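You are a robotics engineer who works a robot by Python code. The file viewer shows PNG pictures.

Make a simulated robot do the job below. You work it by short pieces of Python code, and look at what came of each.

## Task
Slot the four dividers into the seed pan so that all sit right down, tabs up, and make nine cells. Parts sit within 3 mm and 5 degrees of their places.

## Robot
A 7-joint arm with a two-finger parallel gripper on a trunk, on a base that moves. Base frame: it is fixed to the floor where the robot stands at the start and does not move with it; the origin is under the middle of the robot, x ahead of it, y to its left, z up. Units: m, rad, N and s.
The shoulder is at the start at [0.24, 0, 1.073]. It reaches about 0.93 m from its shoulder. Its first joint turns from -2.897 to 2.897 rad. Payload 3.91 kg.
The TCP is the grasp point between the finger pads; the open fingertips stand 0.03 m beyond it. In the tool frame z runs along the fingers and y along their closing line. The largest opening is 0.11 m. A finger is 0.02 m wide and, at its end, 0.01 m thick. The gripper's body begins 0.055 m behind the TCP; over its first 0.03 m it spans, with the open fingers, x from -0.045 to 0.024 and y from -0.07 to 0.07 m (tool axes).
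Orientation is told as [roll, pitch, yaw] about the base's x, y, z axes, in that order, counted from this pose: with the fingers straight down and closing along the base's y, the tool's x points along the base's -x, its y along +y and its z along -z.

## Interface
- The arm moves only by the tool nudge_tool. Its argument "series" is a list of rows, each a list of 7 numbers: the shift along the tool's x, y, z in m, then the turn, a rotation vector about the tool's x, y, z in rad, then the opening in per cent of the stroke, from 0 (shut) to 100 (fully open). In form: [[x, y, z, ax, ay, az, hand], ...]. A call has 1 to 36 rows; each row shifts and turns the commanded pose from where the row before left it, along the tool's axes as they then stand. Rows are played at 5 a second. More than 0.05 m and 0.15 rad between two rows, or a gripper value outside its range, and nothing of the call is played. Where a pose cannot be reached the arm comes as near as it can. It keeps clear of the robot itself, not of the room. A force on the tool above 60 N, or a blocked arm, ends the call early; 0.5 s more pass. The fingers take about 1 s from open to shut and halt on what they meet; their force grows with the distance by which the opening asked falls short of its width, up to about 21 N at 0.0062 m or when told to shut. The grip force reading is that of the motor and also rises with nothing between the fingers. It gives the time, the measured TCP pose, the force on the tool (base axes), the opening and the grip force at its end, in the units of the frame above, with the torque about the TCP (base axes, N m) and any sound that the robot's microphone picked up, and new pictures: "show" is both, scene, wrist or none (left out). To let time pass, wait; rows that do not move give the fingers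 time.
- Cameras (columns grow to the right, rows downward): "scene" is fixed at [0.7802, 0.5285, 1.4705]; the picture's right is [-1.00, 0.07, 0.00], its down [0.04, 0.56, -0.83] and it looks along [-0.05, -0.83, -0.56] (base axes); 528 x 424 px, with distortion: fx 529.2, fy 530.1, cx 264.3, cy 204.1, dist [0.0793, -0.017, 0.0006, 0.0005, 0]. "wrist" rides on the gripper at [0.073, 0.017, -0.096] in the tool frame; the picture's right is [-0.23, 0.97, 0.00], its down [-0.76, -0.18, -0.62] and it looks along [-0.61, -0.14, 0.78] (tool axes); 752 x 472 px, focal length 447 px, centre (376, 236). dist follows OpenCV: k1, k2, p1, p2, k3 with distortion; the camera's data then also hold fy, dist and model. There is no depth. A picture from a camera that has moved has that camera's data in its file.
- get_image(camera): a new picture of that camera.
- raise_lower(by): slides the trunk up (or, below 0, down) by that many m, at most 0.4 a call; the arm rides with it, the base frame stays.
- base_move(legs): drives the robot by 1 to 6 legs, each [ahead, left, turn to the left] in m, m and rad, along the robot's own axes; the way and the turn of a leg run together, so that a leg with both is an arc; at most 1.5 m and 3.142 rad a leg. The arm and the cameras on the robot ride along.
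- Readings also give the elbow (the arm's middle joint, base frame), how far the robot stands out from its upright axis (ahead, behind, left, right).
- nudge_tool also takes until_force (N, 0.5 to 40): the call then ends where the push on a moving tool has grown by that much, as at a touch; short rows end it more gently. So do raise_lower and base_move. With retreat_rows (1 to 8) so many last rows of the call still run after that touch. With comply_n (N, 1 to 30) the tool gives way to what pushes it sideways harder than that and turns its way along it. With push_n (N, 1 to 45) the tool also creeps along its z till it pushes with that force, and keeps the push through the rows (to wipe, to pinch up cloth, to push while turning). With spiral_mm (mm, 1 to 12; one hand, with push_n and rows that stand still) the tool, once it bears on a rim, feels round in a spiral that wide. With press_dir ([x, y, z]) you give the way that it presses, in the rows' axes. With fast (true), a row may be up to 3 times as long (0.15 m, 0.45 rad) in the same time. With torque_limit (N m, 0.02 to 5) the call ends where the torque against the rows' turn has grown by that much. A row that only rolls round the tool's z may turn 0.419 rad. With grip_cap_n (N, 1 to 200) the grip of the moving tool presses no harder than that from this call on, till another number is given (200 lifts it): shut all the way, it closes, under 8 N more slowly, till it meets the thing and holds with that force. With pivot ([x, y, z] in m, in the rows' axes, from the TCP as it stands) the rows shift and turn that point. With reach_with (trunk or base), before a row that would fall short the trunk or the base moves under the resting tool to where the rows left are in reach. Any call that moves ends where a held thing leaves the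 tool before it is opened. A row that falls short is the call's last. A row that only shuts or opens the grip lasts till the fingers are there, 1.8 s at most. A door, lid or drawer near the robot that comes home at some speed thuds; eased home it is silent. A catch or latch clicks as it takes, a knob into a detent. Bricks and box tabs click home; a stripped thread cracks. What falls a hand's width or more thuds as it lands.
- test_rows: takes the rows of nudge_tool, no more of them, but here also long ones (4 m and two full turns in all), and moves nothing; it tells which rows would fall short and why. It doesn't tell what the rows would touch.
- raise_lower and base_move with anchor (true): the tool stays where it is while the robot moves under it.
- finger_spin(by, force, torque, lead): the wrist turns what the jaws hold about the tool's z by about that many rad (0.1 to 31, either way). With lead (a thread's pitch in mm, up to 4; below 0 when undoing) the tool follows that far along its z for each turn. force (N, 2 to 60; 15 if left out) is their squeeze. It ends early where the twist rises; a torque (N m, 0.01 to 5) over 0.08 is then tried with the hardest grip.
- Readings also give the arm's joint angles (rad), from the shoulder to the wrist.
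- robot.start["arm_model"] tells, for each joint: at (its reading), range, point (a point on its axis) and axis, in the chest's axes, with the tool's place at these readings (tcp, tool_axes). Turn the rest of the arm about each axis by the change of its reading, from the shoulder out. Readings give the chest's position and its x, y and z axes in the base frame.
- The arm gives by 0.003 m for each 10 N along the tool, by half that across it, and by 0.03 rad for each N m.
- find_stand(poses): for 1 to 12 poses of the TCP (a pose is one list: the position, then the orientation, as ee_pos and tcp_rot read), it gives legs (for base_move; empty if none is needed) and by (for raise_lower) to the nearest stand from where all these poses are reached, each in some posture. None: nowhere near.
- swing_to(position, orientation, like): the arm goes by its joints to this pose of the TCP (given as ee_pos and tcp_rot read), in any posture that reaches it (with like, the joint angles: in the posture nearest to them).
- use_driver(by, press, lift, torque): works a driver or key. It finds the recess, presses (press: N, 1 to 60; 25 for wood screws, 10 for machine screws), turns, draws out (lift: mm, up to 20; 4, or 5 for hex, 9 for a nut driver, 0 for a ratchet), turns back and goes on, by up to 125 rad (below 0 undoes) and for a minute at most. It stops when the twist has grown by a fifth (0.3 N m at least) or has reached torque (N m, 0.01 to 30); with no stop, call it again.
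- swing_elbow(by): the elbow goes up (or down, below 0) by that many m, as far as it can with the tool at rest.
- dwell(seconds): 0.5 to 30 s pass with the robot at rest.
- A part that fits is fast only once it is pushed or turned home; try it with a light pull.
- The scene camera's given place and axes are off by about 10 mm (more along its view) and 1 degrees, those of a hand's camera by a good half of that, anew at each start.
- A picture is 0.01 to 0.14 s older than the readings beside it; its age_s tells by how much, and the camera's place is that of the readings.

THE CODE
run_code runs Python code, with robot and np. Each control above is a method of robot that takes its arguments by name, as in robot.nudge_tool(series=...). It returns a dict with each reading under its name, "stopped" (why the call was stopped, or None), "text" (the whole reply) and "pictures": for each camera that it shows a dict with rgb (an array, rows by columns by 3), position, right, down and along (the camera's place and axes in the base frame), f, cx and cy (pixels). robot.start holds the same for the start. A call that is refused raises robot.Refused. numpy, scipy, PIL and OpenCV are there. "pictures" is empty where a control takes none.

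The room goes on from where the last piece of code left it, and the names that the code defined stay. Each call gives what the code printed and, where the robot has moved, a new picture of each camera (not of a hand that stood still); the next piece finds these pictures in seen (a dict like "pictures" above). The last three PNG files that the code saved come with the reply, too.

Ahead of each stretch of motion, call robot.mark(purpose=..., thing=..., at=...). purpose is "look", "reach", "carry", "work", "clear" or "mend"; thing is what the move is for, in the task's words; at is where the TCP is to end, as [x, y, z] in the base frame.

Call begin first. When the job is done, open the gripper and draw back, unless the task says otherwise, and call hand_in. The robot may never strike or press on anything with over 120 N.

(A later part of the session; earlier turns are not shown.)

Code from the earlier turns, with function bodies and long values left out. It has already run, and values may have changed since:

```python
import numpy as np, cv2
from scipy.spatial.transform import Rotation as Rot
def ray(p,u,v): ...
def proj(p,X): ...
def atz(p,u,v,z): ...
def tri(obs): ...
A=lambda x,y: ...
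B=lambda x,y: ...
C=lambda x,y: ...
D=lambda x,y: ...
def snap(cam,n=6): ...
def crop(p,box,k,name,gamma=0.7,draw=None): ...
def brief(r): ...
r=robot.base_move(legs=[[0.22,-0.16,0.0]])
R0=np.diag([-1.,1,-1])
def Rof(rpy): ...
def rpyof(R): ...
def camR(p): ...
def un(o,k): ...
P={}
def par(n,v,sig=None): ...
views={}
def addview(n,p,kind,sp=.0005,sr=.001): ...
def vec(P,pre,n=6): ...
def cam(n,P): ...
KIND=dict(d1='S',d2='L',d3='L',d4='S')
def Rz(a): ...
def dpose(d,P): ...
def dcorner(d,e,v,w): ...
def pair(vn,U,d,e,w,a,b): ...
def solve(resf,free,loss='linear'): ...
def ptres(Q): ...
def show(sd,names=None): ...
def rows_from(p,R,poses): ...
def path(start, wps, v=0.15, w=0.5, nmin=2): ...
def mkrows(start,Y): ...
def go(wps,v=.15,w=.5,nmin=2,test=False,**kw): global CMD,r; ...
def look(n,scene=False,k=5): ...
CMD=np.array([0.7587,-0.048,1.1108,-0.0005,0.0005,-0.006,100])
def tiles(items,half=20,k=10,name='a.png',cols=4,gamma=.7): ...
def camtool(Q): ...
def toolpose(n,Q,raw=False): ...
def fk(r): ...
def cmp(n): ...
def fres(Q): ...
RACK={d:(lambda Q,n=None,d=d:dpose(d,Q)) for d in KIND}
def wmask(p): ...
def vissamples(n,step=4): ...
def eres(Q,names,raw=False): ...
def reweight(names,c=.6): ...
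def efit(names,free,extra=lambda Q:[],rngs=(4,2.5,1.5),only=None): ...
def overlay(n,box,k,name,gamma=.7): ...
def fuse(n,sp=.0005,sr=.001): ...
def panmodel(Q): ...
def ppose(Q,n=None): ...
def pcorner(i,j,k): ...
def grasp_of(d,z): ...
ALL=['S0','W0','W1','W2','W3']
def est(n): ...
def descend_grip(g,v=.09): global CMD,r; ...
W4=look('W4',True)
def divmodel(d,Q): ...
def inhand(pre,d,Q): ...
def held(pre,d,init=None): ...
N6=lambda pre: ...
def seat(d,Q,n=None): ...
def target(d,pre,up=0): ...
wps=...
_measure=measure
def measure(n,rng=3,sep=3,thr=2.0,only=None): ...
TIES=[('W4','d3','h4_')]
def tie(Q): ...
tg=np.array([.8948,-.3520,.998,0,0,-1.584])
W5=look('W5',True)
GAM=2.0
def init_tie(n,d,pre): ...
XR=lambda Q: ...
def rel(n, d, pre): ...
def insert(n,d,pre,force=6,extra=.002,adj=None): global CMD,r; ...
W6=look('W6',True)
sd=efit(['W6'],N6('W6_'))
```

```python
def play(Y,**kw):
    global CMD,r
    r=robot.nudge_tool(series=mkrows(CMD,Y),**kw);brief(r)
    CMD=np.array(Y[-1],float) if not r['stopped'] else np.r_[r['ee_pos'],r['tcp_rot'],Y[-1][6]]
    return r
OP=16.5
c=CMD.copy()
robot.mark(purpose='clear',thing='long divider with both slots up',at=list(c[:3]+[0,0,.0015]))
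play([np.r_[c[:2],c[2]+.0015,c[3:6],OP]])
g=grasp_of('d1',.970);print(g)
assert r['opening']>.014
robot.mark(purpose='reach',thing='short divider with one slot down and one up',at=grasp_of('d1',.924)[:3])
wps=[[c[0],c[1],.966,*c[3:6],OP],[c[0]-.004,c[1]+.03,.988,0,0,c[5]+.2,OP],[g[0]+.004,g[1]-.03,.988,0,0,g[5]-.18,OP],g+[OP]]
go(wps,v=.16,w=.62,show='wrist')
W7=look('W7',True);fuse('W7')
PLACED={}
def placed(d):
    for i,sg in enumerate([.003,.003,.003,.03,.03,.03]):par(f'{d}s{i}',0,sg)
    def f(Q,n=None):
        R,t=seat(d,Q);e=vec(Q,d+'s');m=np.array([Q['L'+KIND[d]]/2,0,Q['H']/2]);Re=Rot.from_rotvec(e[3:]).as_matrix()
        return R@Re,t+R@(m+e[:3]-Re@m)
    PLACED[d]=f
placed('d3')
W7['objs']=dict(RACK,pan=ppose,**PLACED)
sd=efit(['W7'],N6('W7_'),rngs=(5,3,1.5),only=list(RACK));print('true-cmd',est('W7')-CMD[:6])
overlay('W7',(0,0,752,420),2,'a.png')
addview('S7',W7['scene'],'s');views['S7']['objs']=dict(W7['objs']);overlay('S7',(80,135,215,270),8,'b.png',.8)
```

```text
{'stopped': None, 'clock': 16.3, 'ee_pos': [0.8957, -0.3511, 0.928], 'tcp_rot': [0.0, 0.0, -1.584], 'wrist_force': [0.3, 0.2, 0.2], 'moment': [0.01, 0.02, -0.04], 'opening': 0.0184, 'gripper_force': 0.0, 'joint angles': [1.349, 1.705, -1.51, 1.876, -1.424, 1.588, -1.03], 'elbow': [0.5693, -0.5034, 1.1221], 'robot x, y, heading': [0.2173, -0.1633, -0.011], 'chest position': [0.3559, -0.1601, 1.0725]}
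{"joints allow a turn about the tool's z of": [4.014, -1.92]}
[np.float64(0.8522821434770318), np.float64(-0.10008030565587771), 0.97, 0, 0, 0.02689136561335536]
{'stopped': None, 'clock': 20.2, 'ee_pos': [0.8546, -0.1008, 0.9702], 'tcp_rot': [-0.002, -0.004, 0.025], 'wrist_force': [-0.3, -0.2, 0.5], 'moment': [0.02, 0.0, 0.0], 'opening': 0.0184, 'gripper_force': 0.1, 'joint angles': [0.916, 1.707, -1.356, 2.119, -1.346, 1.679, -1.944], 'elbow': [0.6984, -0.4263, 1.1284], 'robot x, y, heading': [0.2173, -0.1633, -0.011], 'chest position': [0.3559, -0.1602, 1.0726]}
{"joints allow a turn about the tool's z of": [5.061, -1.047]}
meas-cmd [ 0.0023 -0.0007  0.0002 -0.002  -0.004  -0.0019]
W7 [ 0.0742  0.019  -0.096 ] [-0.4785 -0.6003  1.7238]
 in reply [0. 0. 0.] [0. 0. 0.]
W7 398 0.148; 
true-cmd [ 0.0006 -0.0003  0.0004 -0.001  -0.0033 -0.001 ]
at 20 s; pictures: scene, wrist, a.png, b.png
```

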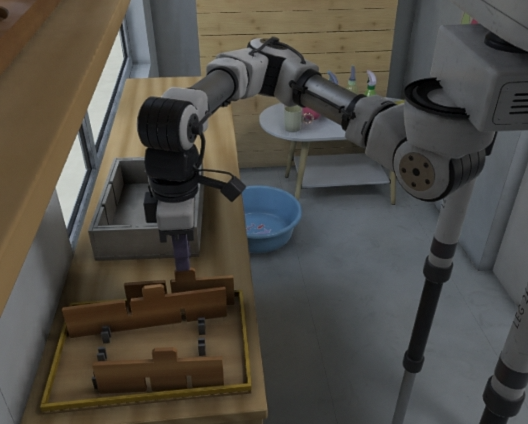

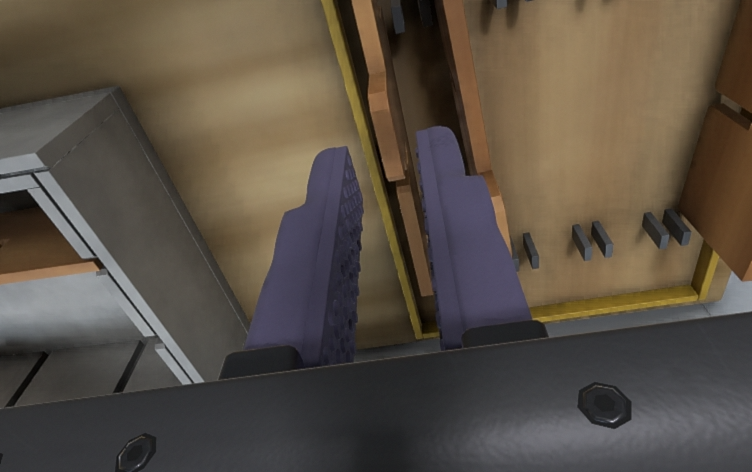

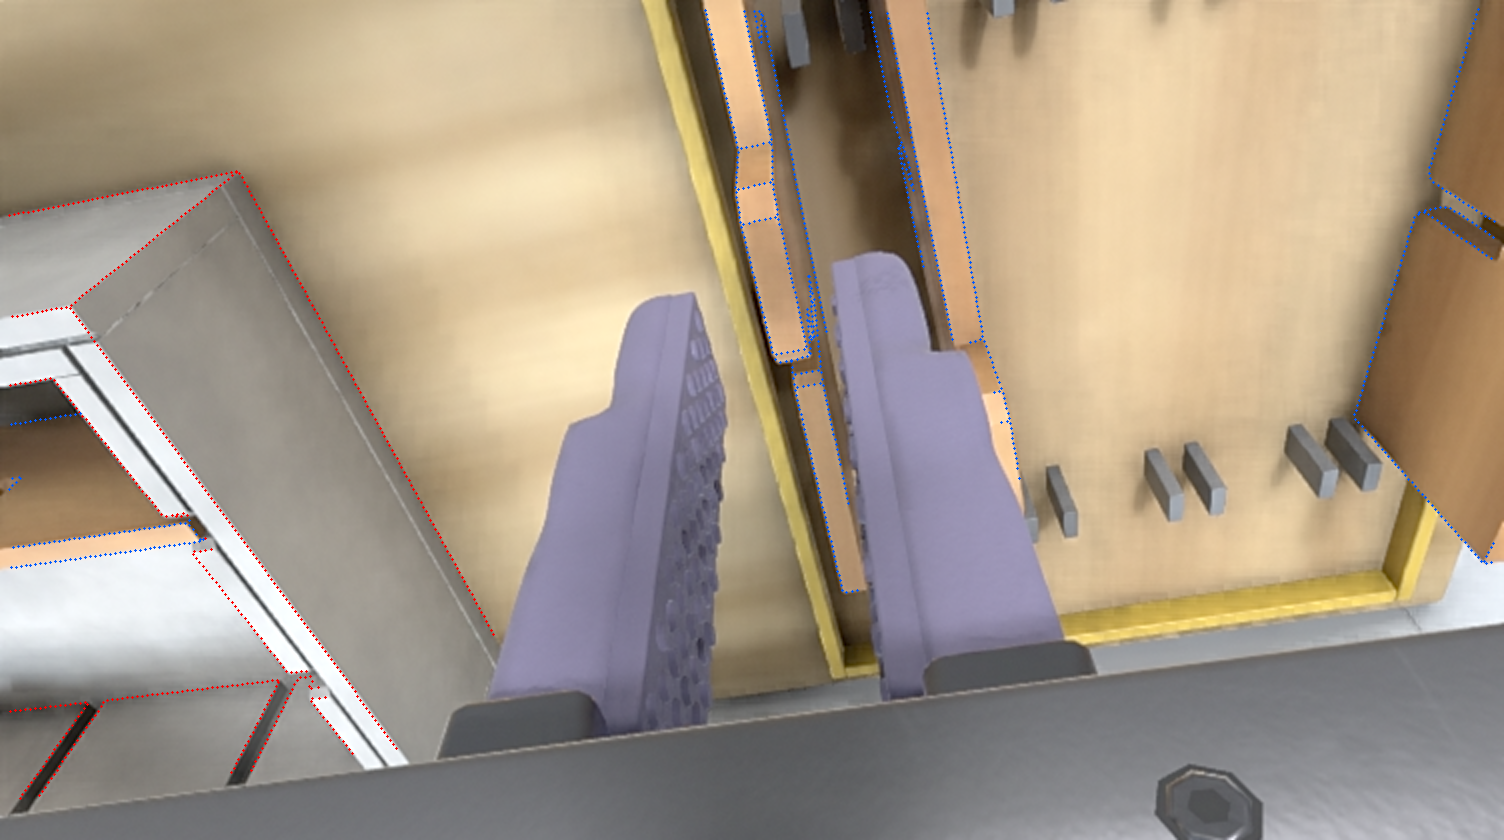

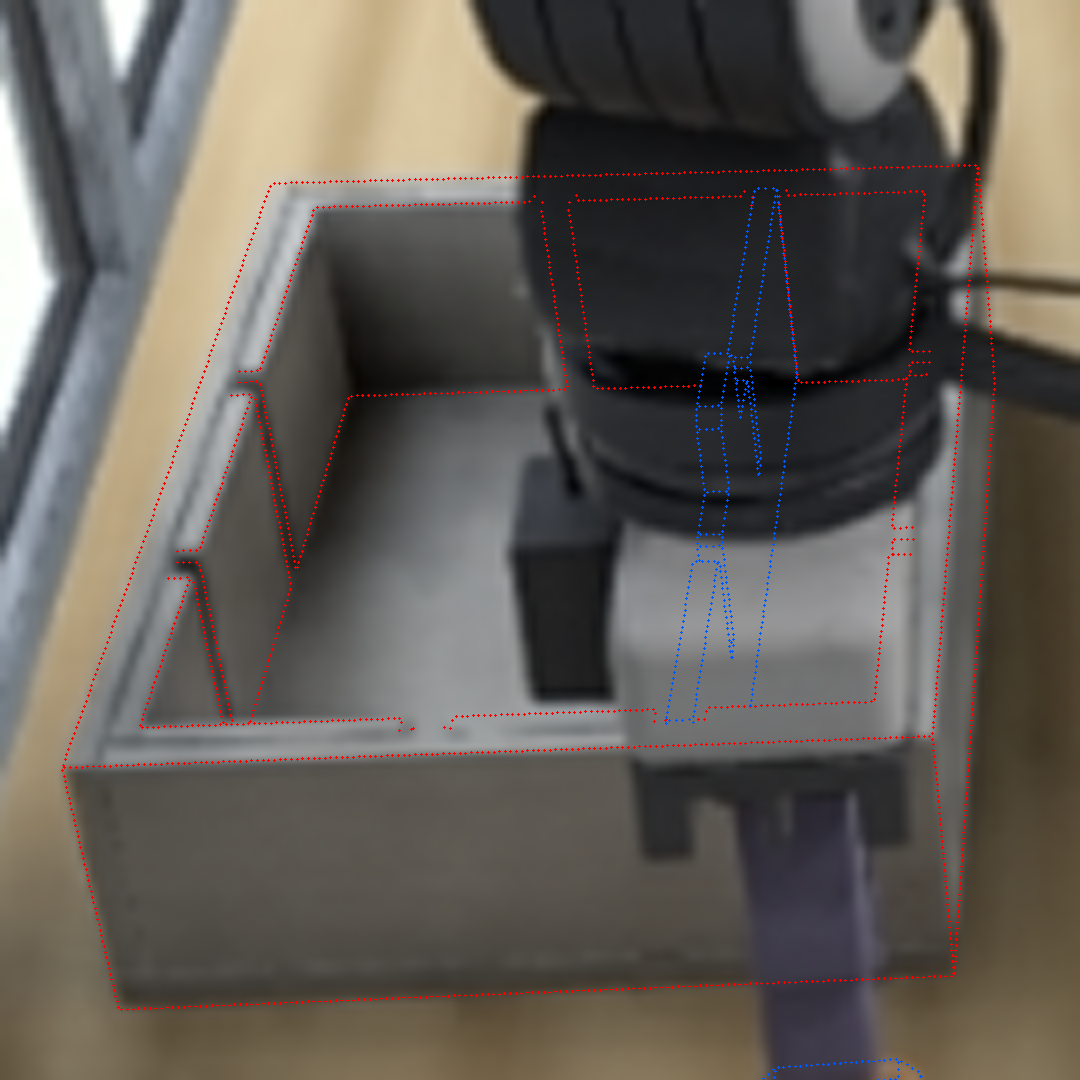

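```python
err=est('W7')-CMD[:6]
g=list(np.array(grasp_of('d1',.924))-err*.6)
descend_grip(g)
W8=look('W8');fuse('W8');del RACK['d1']
W8['objs']=dict(RACK,pan=ppose,d1=held('h8_','d1'),**PLACED)
efit(['W8'],N6('W8_'),rngs=(6,3,1.5),only=list(RACK)+['pan']);print(init_tie('W8','d1','h8_'));TIES.append(('W8','d1','h8_'))
sd=efit(['W8'],N6('W8_')+N6('h8_'),tie,rngs=(2.5,1.5));show(sd);print(tie(P)[-3:],est('W8')-CMD[:6])
overlay('W8',(0,0,752,420),2,'a.png')
tg=target('d1','h8_',.069);print(tg)
c=CMD.copy()
wps=[[*c[:2],.985,*c[3:6],0],[c[0]+.004,c[1]-.015,1.008,*c[3:6],0],[tg[0]-.005,tg[1]+.02,1.010,*tg[3:],0],[*tg,0]]
go(wps,v=.16,test=True)
```

```text
{'stopped': None, 'clock': 22.3, 'ee_pos': [0.8524, -0.1001, 0.9264], 'tcp_rot': [-0.001, 0.004, 0.025], 'wrist_force': [0.3, -0.3, -0.5], 'moment': [0.0, -0.03, 0.0], 'opening': 0.0058, 'gripper_force': 20.9, 'joint angles': [0.92, 1.653, -1.452, 2.143, -1.431, 1.627, -1.939], 'elbow': [0.6995, -0.4271, 1.105], 'robot x, y, heading': [0.2173, -0.1633, -0.011], 'chest position': [0.3559, -0.1601, 1.0725]}
{"joints allow a turn about the tool's z of": [5.061, -1.047]}
W8 [ 0.0726  0.0172 -0.0953] [-0.4778 -0.5999  1.7251]
 in reply [0. 0. 0.] [0. 0. 0.]
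W8 384 0.162; 
[-0.0001  0.0001 -0.0027  0.0012 -0.0057 -0.0022]
W8 523 0.141; 
W8_0=-0.0001(0.1)  W8_1=-0.0005(0.1)  W8_2=-0.0007(0.1)  W8_3=-0.0001(0.3)  W8_4=-0.0018(0.6)  W8_5=-0.0008(0.3)  h8_0=0.0000(0.1)  h8_1=0.0000(0.1)  h8_2=-0.0028(0.2)  h8_3=-0.0001(0.9)  h8_4=-0.0055(1.0)  h8_5=-0.0025(1.7)
[np.float64(-0.35821552374561033), np.float64(0.046859895948428515), np.float64(-0.2695423949177593)] [ 0.0003 -0.0003  0.0011  0.0006  0.0038 -0.0027]
[ 0.9236 -0.3116  0.9975 -0.0001  0.0055 -0.0161]
12 every row is in reach
at 22 s; pictures: scene, wrist, a.png
```

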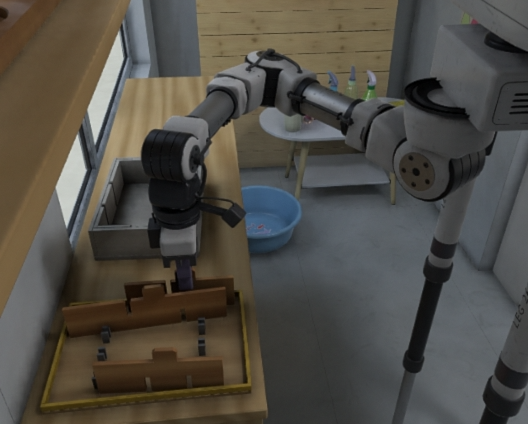

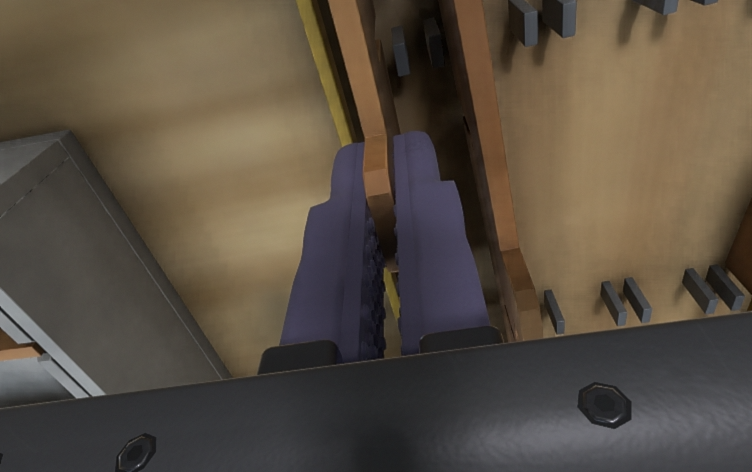

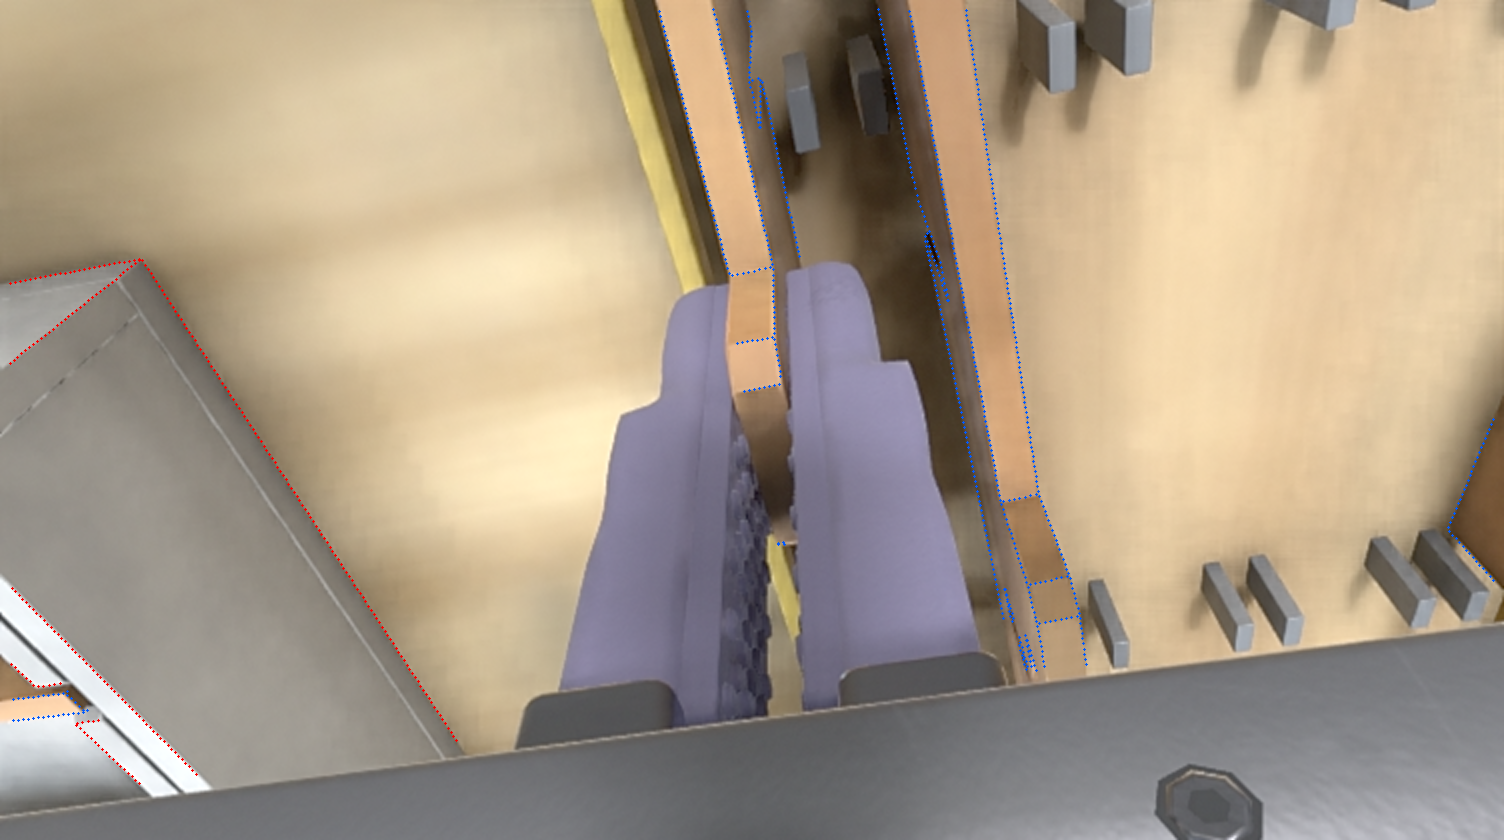

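```python
robot.mark(purpose='carry',thing='short divider with one slot down and one up',at=list(target('d1','h8_')[:3]))
go(wps,v=.16,show='wrist')
W9=look('W9',True);fuse('W9');W9['objs']=dict(W8['objs'])
efit(['W9'],N6('W9_'),rngs=(6,3),only=['pan'])
sd=efit(['W7','W9'],N6('W9_')+N6('W7_')+N6('d3s'),rngs=(3,1.5));show(sd,N6('d3s'))
rel('W9','d1','h8_');print(est('W9')-CMD[:6])
overlay('W9',(0,0,752,420),2,'a.png')
```

```text
{'stopped': None, 'clock': 25.2, 'ee_pos': [0.9229, -0.3119, 0.9982], 'tcp_rot': [0.001, 0.001, -0.014], 'wrist_force': [-0.4, -0.7, -0.7], 'moment': [0.0, -0.03, -0.02], 'opening': 0.0058, 'gripper_force': 20.6, 'joint angles': [1.218, 1.773, -1.396, 1.775, -1.332, 1.698, -2.545], 'elbow': [0.6093, -0.4804, 1.1505], 'robot x, y, heading': [0.2173, -0.1633, -0.011], 'chest position': [0.3559, -0.1601, 1.0724]}
{"joints allow a turn about the tool's z of": [3.316, -0.349]}
meas-cmd [-0.0007 -0.0003  0.0007  0.0011 -0.0045  0.0021]
W9 [ 0.0717  0.0174 -0.0969] [-0.4773 -0.5997  1.7233]
 in reply [0. 0. 0.] [0. 0. 0.]
W9 538 0.123; 
W7 769 0.121; W9 933 0.111; 
d3s0=0.0005(0.1)  d3s1=0.0000(0.1)  d3s2=0.0001(0.1)  d3s3=0.0005(1.4)  d3s4=-0.0002(1.2)  d3s5=0.0002(0.6)
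near bottom [ 0.1  -0.56 69.68]
far bottom [ 0.1   0.12 70.09]
tab top [-0.09 -0.44 69.86]
[-0.0001 -0.0004  0.0009  0.0023 -0.0024  0.004 ]
at 25 s; pictures: scene, wrist, a.png
```

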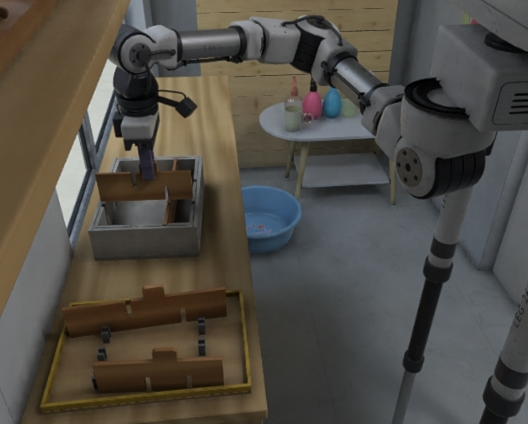

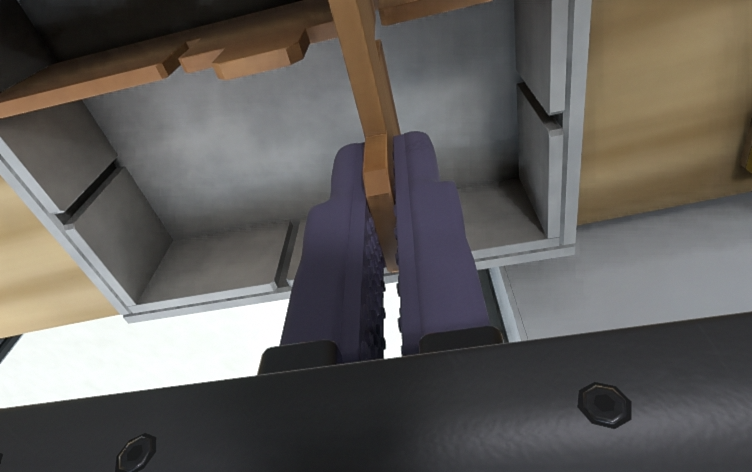

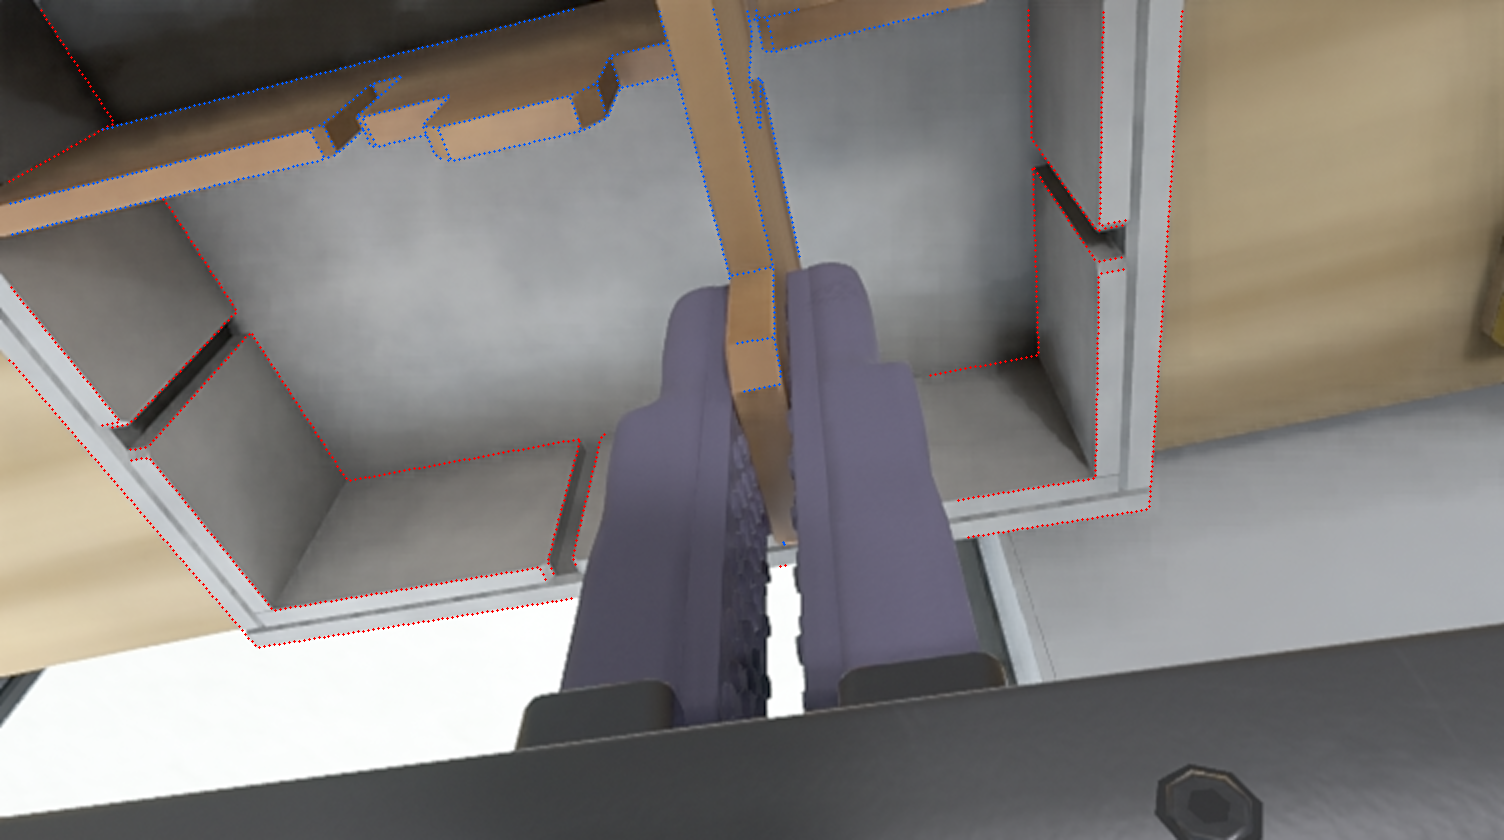

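```python
insert('W9','d1','h8_',adj=np.array([0,-.0002,0,0,-.0024,.0015]))
W10=look('W10',True);fuse('W10');W10['objs']=dict(W9['objs'])
efit(['W10'],N6('W10_'),rngs=(6,3,1.5),only=['pan']);rel('W10','d1','h8_');print(est('W10')-CMD[:6])
overlay('W10',(0,0,752,420),2,'a.png')
placed('d1')
addview('S10',W10['scene'],'s');views['S10']['objs']=dict(RACK,pan=ppose,**PLACED);overlay('S10',(80,135,215,270),8,'b.png',.8)
```

```text
{'stopped': None, 'clock': 28.6, 'ee_pos': [0.9242, -0.3112, 0.9293], 'tcp_rot': [0.001, 0.004, -0.017], 'wrist_force': [-0.3, 0.2, 5.4], 'moment': [0.04, 0.03, 0.09], 'opening': 0.0058, 'gripper_force': 21.6, 'joint angles': [1.227, 1.686, -1.503, 1.827, -1.438, 1.609, -2.524], 'elbow': [0.6088, -0.487, 1.1129], 'robot x, y, heading': [0.2173, -0.1633, -0.011], 'chest position': [0.3557, -0.16, 1.0726]}
{"joints allow a turn about the tool's z of": [5.585, -0.349]}
clock: 28.6
ee_pos: [0.9242, -0.3112, 0.9293]
tcp_rot: [0.001, 0.004, -0.017]
wrist_force: [-0.3, 0.2, 5.4]
moment: [0.04, 0.03, 0.09]
opening: 0.0058
gripper_force: 21.6
joint angles: [1.227, 1.686, -1.503, 1.827, -1.438, 1.609, -2.524]
elbow: [0.6088, -0.487, 1.1129]
joints allow a turn about the 
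target [ 0.9236 -0.3116  0.9285 -0.0001  0.0055 -0.0161]
W10 [ 0.0739  0.0161 -0.095 ] [-0.4801 -0.6021  1.7263]
 in reply [0. 0. 0.] [0. 0. 0.]
W10 407 0.145; 
near bottom [-0.01 -0.28  0.12]
far bottom [-0.01 -0.46  0.44]
tab top [-0.17 -0.51  0.26]
[-0.0003 -0.0007  0.0031  0.0042 -0.0019  0.0014]
at 29 s; pictures: scene, wrist, a.png, b.png
```

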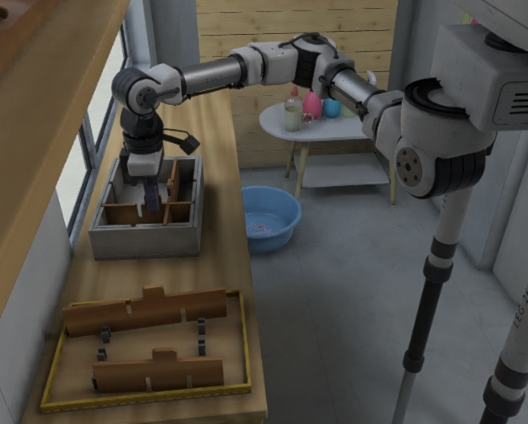

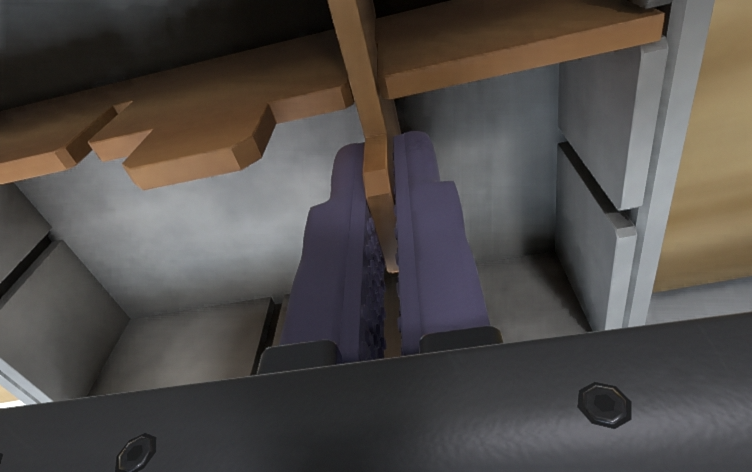

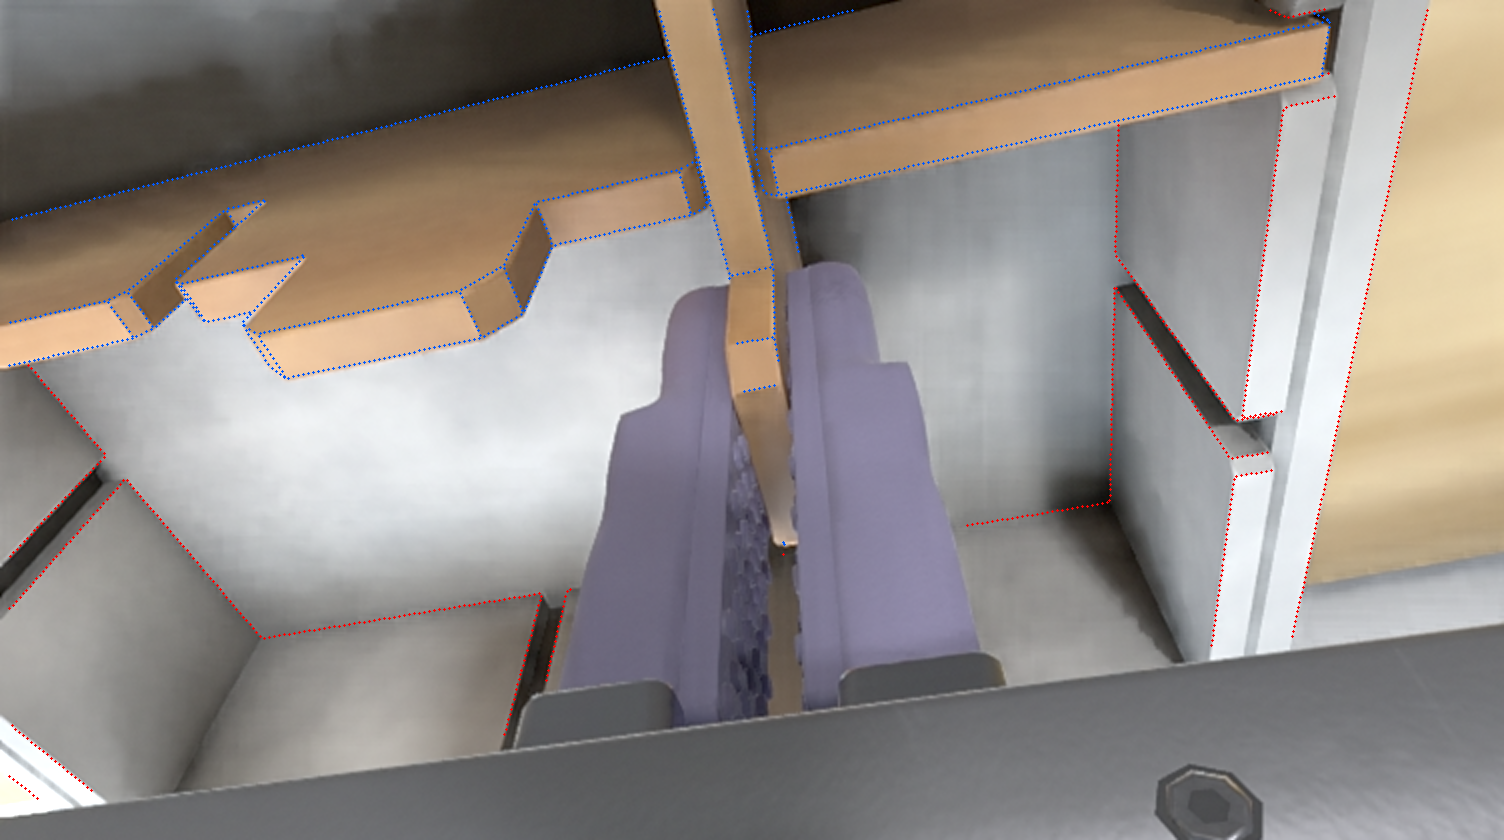

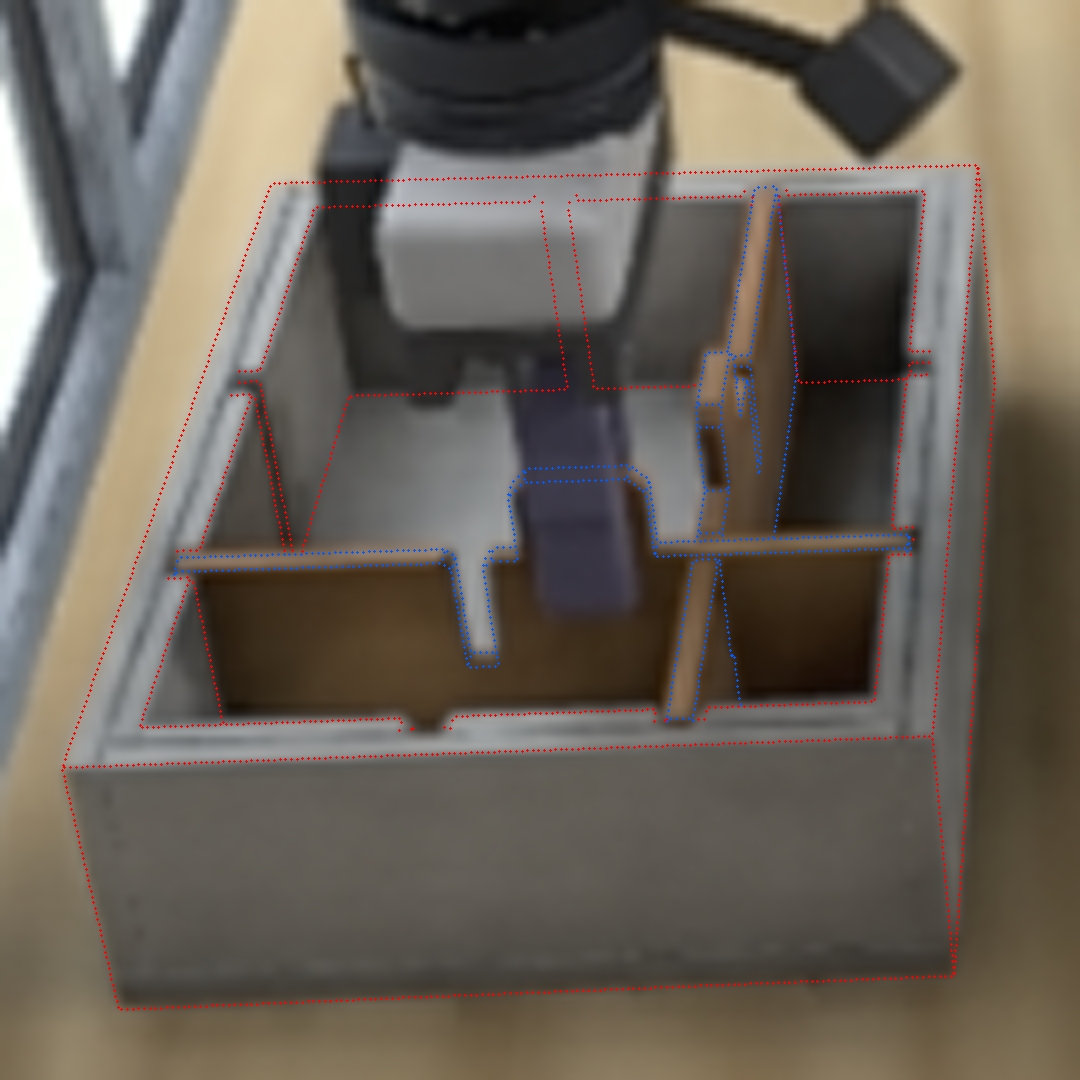

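```python
def still(n,d):
    measure(n,3,only=[d],thr=1);e=np.concatenate(eres(P,[n],True));print(d,len(e),np.median(np.abs(e)));return len(e)>30 and np.median(np.abs(e))<.4
assert still('S10','d2')
c=CMD.copy()
robot.mark(purpose='clear',thing='short divider with one slot down and one up',at=list(c[:3]+[0,0,.002]))
play([np.r_[c[:2],c[2]+.002,c[3:6],19]])
assert r['opening']>.014
g=grasp_of('d2',.924);print(g)
robot.mark(purpose='reach',thing='long divider with one slot down and one up',at=g[:3])
wps=[[c[0],c[1],.966,*c[3:6],19],[c[0]-.003,c[1]+.03,.988,0,0,c[5]+.015,19],[g[0]+.003,g[1]-.025,.992,0,0,g[5]-.01,19],[g[0],g[1],.972,*g[3:],19],g+[19]]
go(wps,v=.15,show='wrist')
W11=look('W11');fuse('W11');W11['objs']=dict(RACK,pan=ppose,**PLACED)
efit(['W11'],N6('W11_'),rngs=(6,3,1.5),only=['d2','d4','pan']);print(est('W11')-np.array(g))
overlay('W11',(0,0,752,420),2,'a.png')
```

```text
d2 63 0.11044862866401033
{'stopped': None, 'clock': 29.4, 'ee_pos': [0.9221, -0.3123, 0.9287], 'tcp_rot': [0.0, 0.005, -0.019], 'wrist_force': [-0.5, 0.7, 0.4], 'moment': [0.0, -0.01, -0.03], 'opening': 0.0205, 'gripper_force': 0.1, 'joint angles': [1.229, 1.688, -1.503, 1.826, -1.438, 1.609, -2.525], 'elbow': [0.6078, -0.4827, 1.1162], 'robot x, y, heading': [0.2173, -0.1633, -0.011], 'chest position': [0.3559, -0.1601, 1.0724]}
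{"joints allow a turn about the tool's z of": [5.585, -0.349]}
[np.float64(0.8979076082767293), np.float64(-0.06525415937343017), 0.924, 0, 0, 0.10556066334304805]
{'stopped': None, 'clock': 32.6, 'ee_pos': [0.8963, -0.0652, 0.9252], 'tcp_rot': [0.002, -0.002, 0.105], 'wrist_force': [0.0, 0.0, 0.0], 'moment': [-0.04, -0.03, -0.01], 'opening': 0.0205, 'gripper_force': 0.1, 'joint angles': [0.782, 1.747, -1.531, 1.977, -1.393, 1.534, -2.058], 'elbow': [0.7301, -0.3854, 1.138], 'robot x, y, heading': [0.2173, -0.1632, -0.011], 'chest position': [0.3559, -0.1601, 1.0724]}
{"joints allow a turn about the tool's z of": [5.061, -0.873]}
meas-cmd [-0.0016  0.0001  0.0012  0.002  -0.002  -0.0006]
W11 [ 0.0721  0.0162 -0.0971] [-0.478  -0.6026  1.724 ]
 in reply [0. 0. 0.] [0. 0. 0.]
W11 437 0.161; 
[-0.0008 -0.0003  0.0017  0.0023 -0.0007  0.0013]
at 33 s; pictures: scene, wrist, a.png
```

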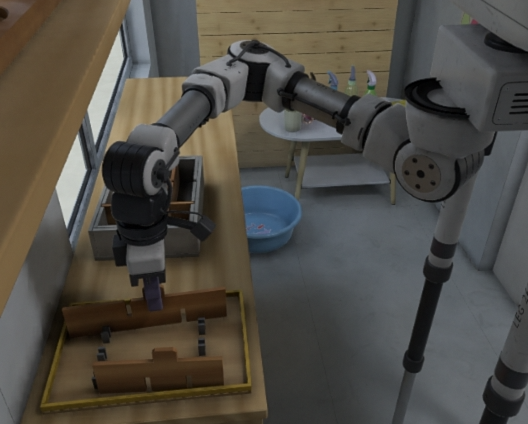

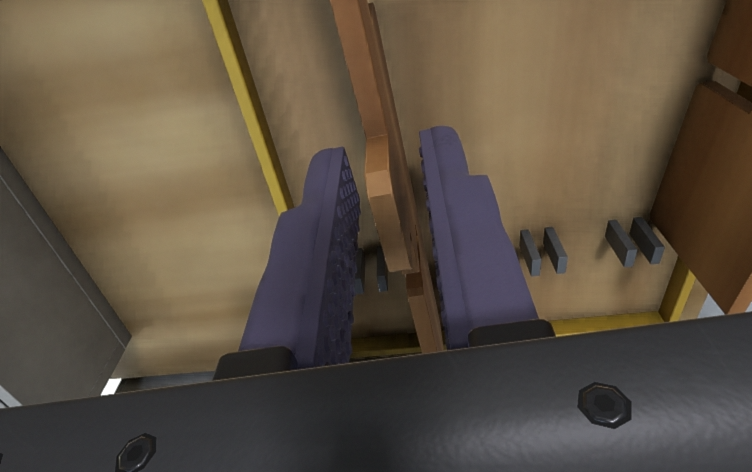

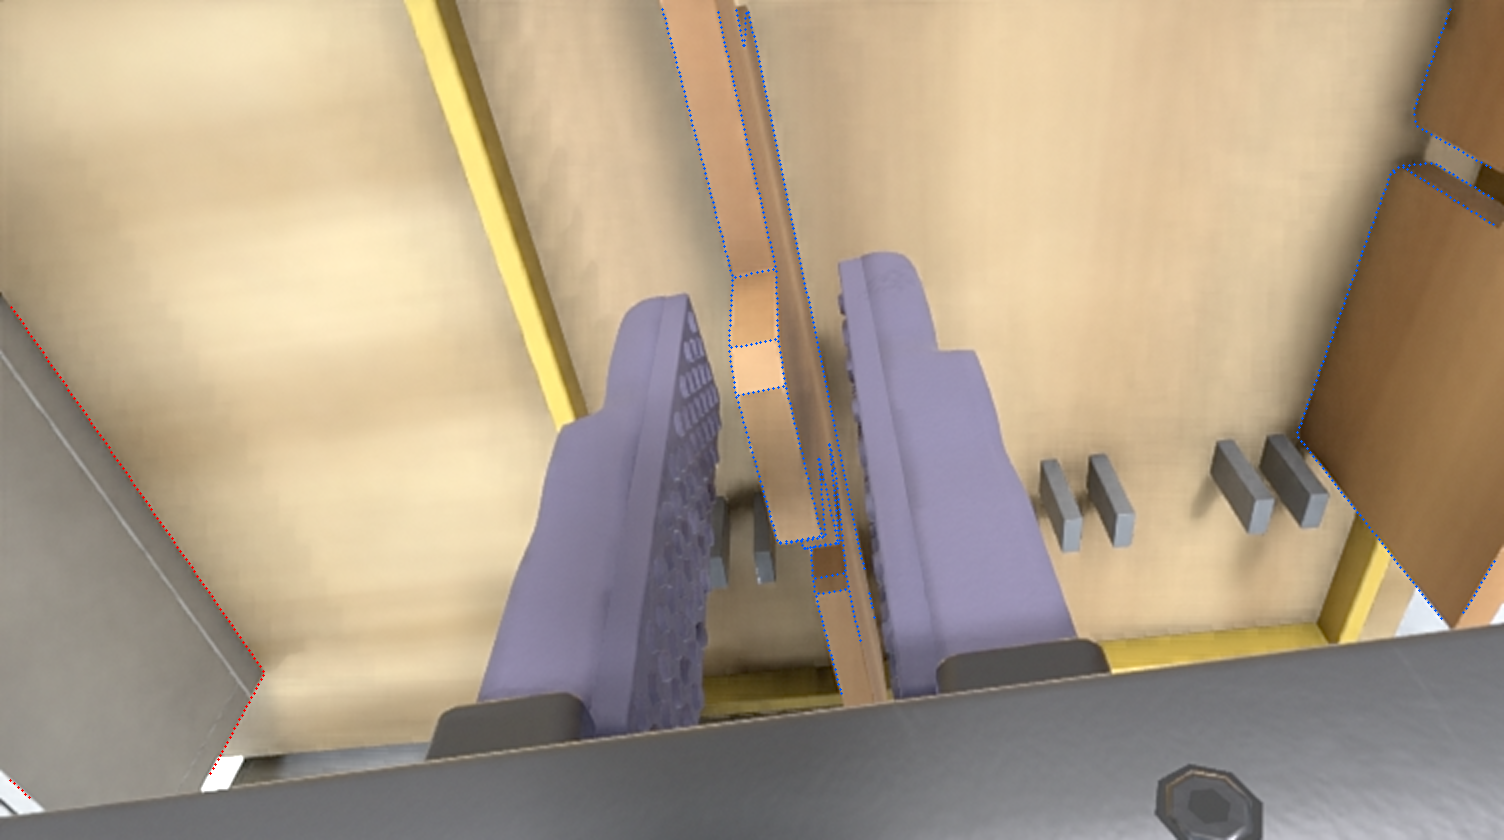

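```python
def grip_measure(n,d,pre):
    play([np.r_[CMD[:6],0]],show='wrist')
    assert .004<r['opening']<.007 and r['gripper_force']>15
    W=look(n);fuse(n);del RACK[d]
    W['objs']=dict(RACK,pan=ppose,**PLACED);W['objs'][d]=held(pre,d)
    return W
W12=grip_measure('W12','d2','h12_')
efit(['W12'],N6('W12_'),rngs=(6,3,1.5),only=['d4','pan']);print(init_tie('W12','d2','h12_'),init_tie('W11','d2','h12_'));TIES.append(('W11','d2','h12_'))
sd=efit(['W12'],N6('W12_')+N6('h12_'),tie,rngs=(2.5,1.5));show(sd,N6('h12_'));print(tie(P)[-3:])
tg=target('d2','h12_',.069);print(tg)
c=CMD.copy()
wps=[[*c[:2],.975,*c[3:6],0],[c[0]+.001,c[1]-.018,1.008,0,0,c[5]-.04,0],[.915,-.2,1.024,0,0,-.7,0],[tg[0]-.002,tg[1]+.012,1.022,tg[3],tg[4],tg[5]+.05,0],[tg[0],tg[1],1.008,*tg[3:],0],[*tg,0]]
t_=robot.test_rows(series=mkrows(CMD,path(CMD,wps,.16,.62)))['text'];print(t_);assert t_.startswith('every')
assert np.abs(vec(P,'h12_')).max()<.008
robot.mark(purpose='carry',thing='long divider with one slot down and one up',at=list(target('d2','h12_')[:3]))
go(wps,v=.16,w=.62,show='wrist')
W13=look('W13',True);fuse('W13');W13['objs']=dict(W12['objs'])
efit(['W13'],N6('W13_'),rngs=(6,3),only=['pan'])
sd=efit(['W13'],N6('W13_')+N6('d3s')+N6('d1s'),rngs=(3,1.5));show(sd,N6('d3s')+N6('d1s'))
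rel('W13','d2','h12_');print(est('W13')-CMD[:6])
overlay('W13',(0,0,752,420),2,'a.png')
addview('S13',W13['scene'],'s');views['S13']['objs']=dict(RACK,pan=ppose,**PLACED,d2=lambda Q,n:W13['objs']['d2'](Q,'W13'));overlay('S13',(80,135,215,270),8,'b.png',.8)
```

```text
{'stopped': None, 'clock': 33.4, 'ee_pos': [0.8962, -0.0652, 0.9254], 'tcp_rot': [0.002, -0.002, 0.105], 'wrist_force': [0.5, 0.4, 0.3], 'moment': [-0.02, 0.02, 0.0], 'opening': 0.0055, 'gripper_force': 20.7, 'joint angles': [0.782, 1.747, -1.531, 1.977, -1.393, 1.534, -2.058], 'elbow': [0.7337, -0.3879, 1.136], 'robot x, y, heading': [0.2173, -0.1633, -0.011], 'chest position': [0.3559, -0.1601, 1.0724]}
{'mean force': [-0.25, 0.08, 0.4], "joints allow a turn about the tool's z of": [5.061, -0.873]}
W12 [ 0.0721  0.0161 -0.097 ] [-0.4785 -0.6027  1.7242]
 in reply [0. 0. 0.] [0. 0. 0.]
W12 180 0.078; 
[-0.001   0.0004 -0.0019  0.0021  0.0016  0.0005] [-0.0008  0.0003 -0.0019  0.0023  0.0007  0.0013]
W12 306 0.098; 
h12_0=-0.0010(0.1)  h12_1=-0.0000(0.1)  h12_2=-0.0019(0.2)  h12_3=-0.0025(1.1)  h12_4=0.0005(1.0)  h12_5=0.0009(1.9)
[np.float64(0.7868285593795805), np.float64(0.01223746747271398), np.float64(0.2436997518572107)]
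[ 0.951  -0.3509  0.9984 -0.0025 -0.0005 -1.5835]
every row is in reach
{'stopped': None, 'clock': 37.6, 'ee_pos': [0.9518, -0.3534, 0.9983], 'tcp_rot': [-0.001, -0.001, -1.582], 'wrist_force': [0.2, 0.2, -0.2], 'moment': [0.01, -0.01, 0.0], 'opening': 0.0055, 'gripper_force': 20.7, 'joint angles': [1.206, 1.915, -1.559, 1.625, -1.229, 1.566, -1.145], 'elbow': [0.6089, -0.4661, 1.1931], 'robot x, y, heading': [0.2173, -0.1632, -0.011], 'chest position': [0.355, -0.1618, 1.074]}
{"joints allow a turn about the tool's z of": [4.189, -1.92]}
meas-cmd [ 0.0008 -0.0025 -0.0001  0.0015 -0.0005  0.0015]
W13 [ 0.0734  0.0152 -0.0959] [-0.4787 -0.6021  1.7237]
 in reply [0. 0. 0.] [0. 0. 0.]
W13 515 0.152; 
W13 920 0.142; 
d3s0=0.0006(0.1)  d3s1=0.0003(0.1)  d3s2=0.0001(0.2)  d3s3=-0.0001(1.7)  d3s4=0.0005(2.0)  d3s5=-0.0022(1.1)  d1s0=0.0003(0.4)  d1s1=-0.0003(0.3)  d1s2=0.0010(0.7)  d1s3=-0.0015(5.8)  d1s4=-0.0055(4.2)  d1s5=0.0008(2.5)
near bottom [ 1.58  0.04 69.07]
far bottom [ 1.58  0.46 69.17]
tab top [ 1.55  0.11 69.12]
[ 0.0001 -0.0015  0.0001  0.0015 -0.0005  0.0018]
at 38 s; pictures: scene, wrist, a.png, b.png
```

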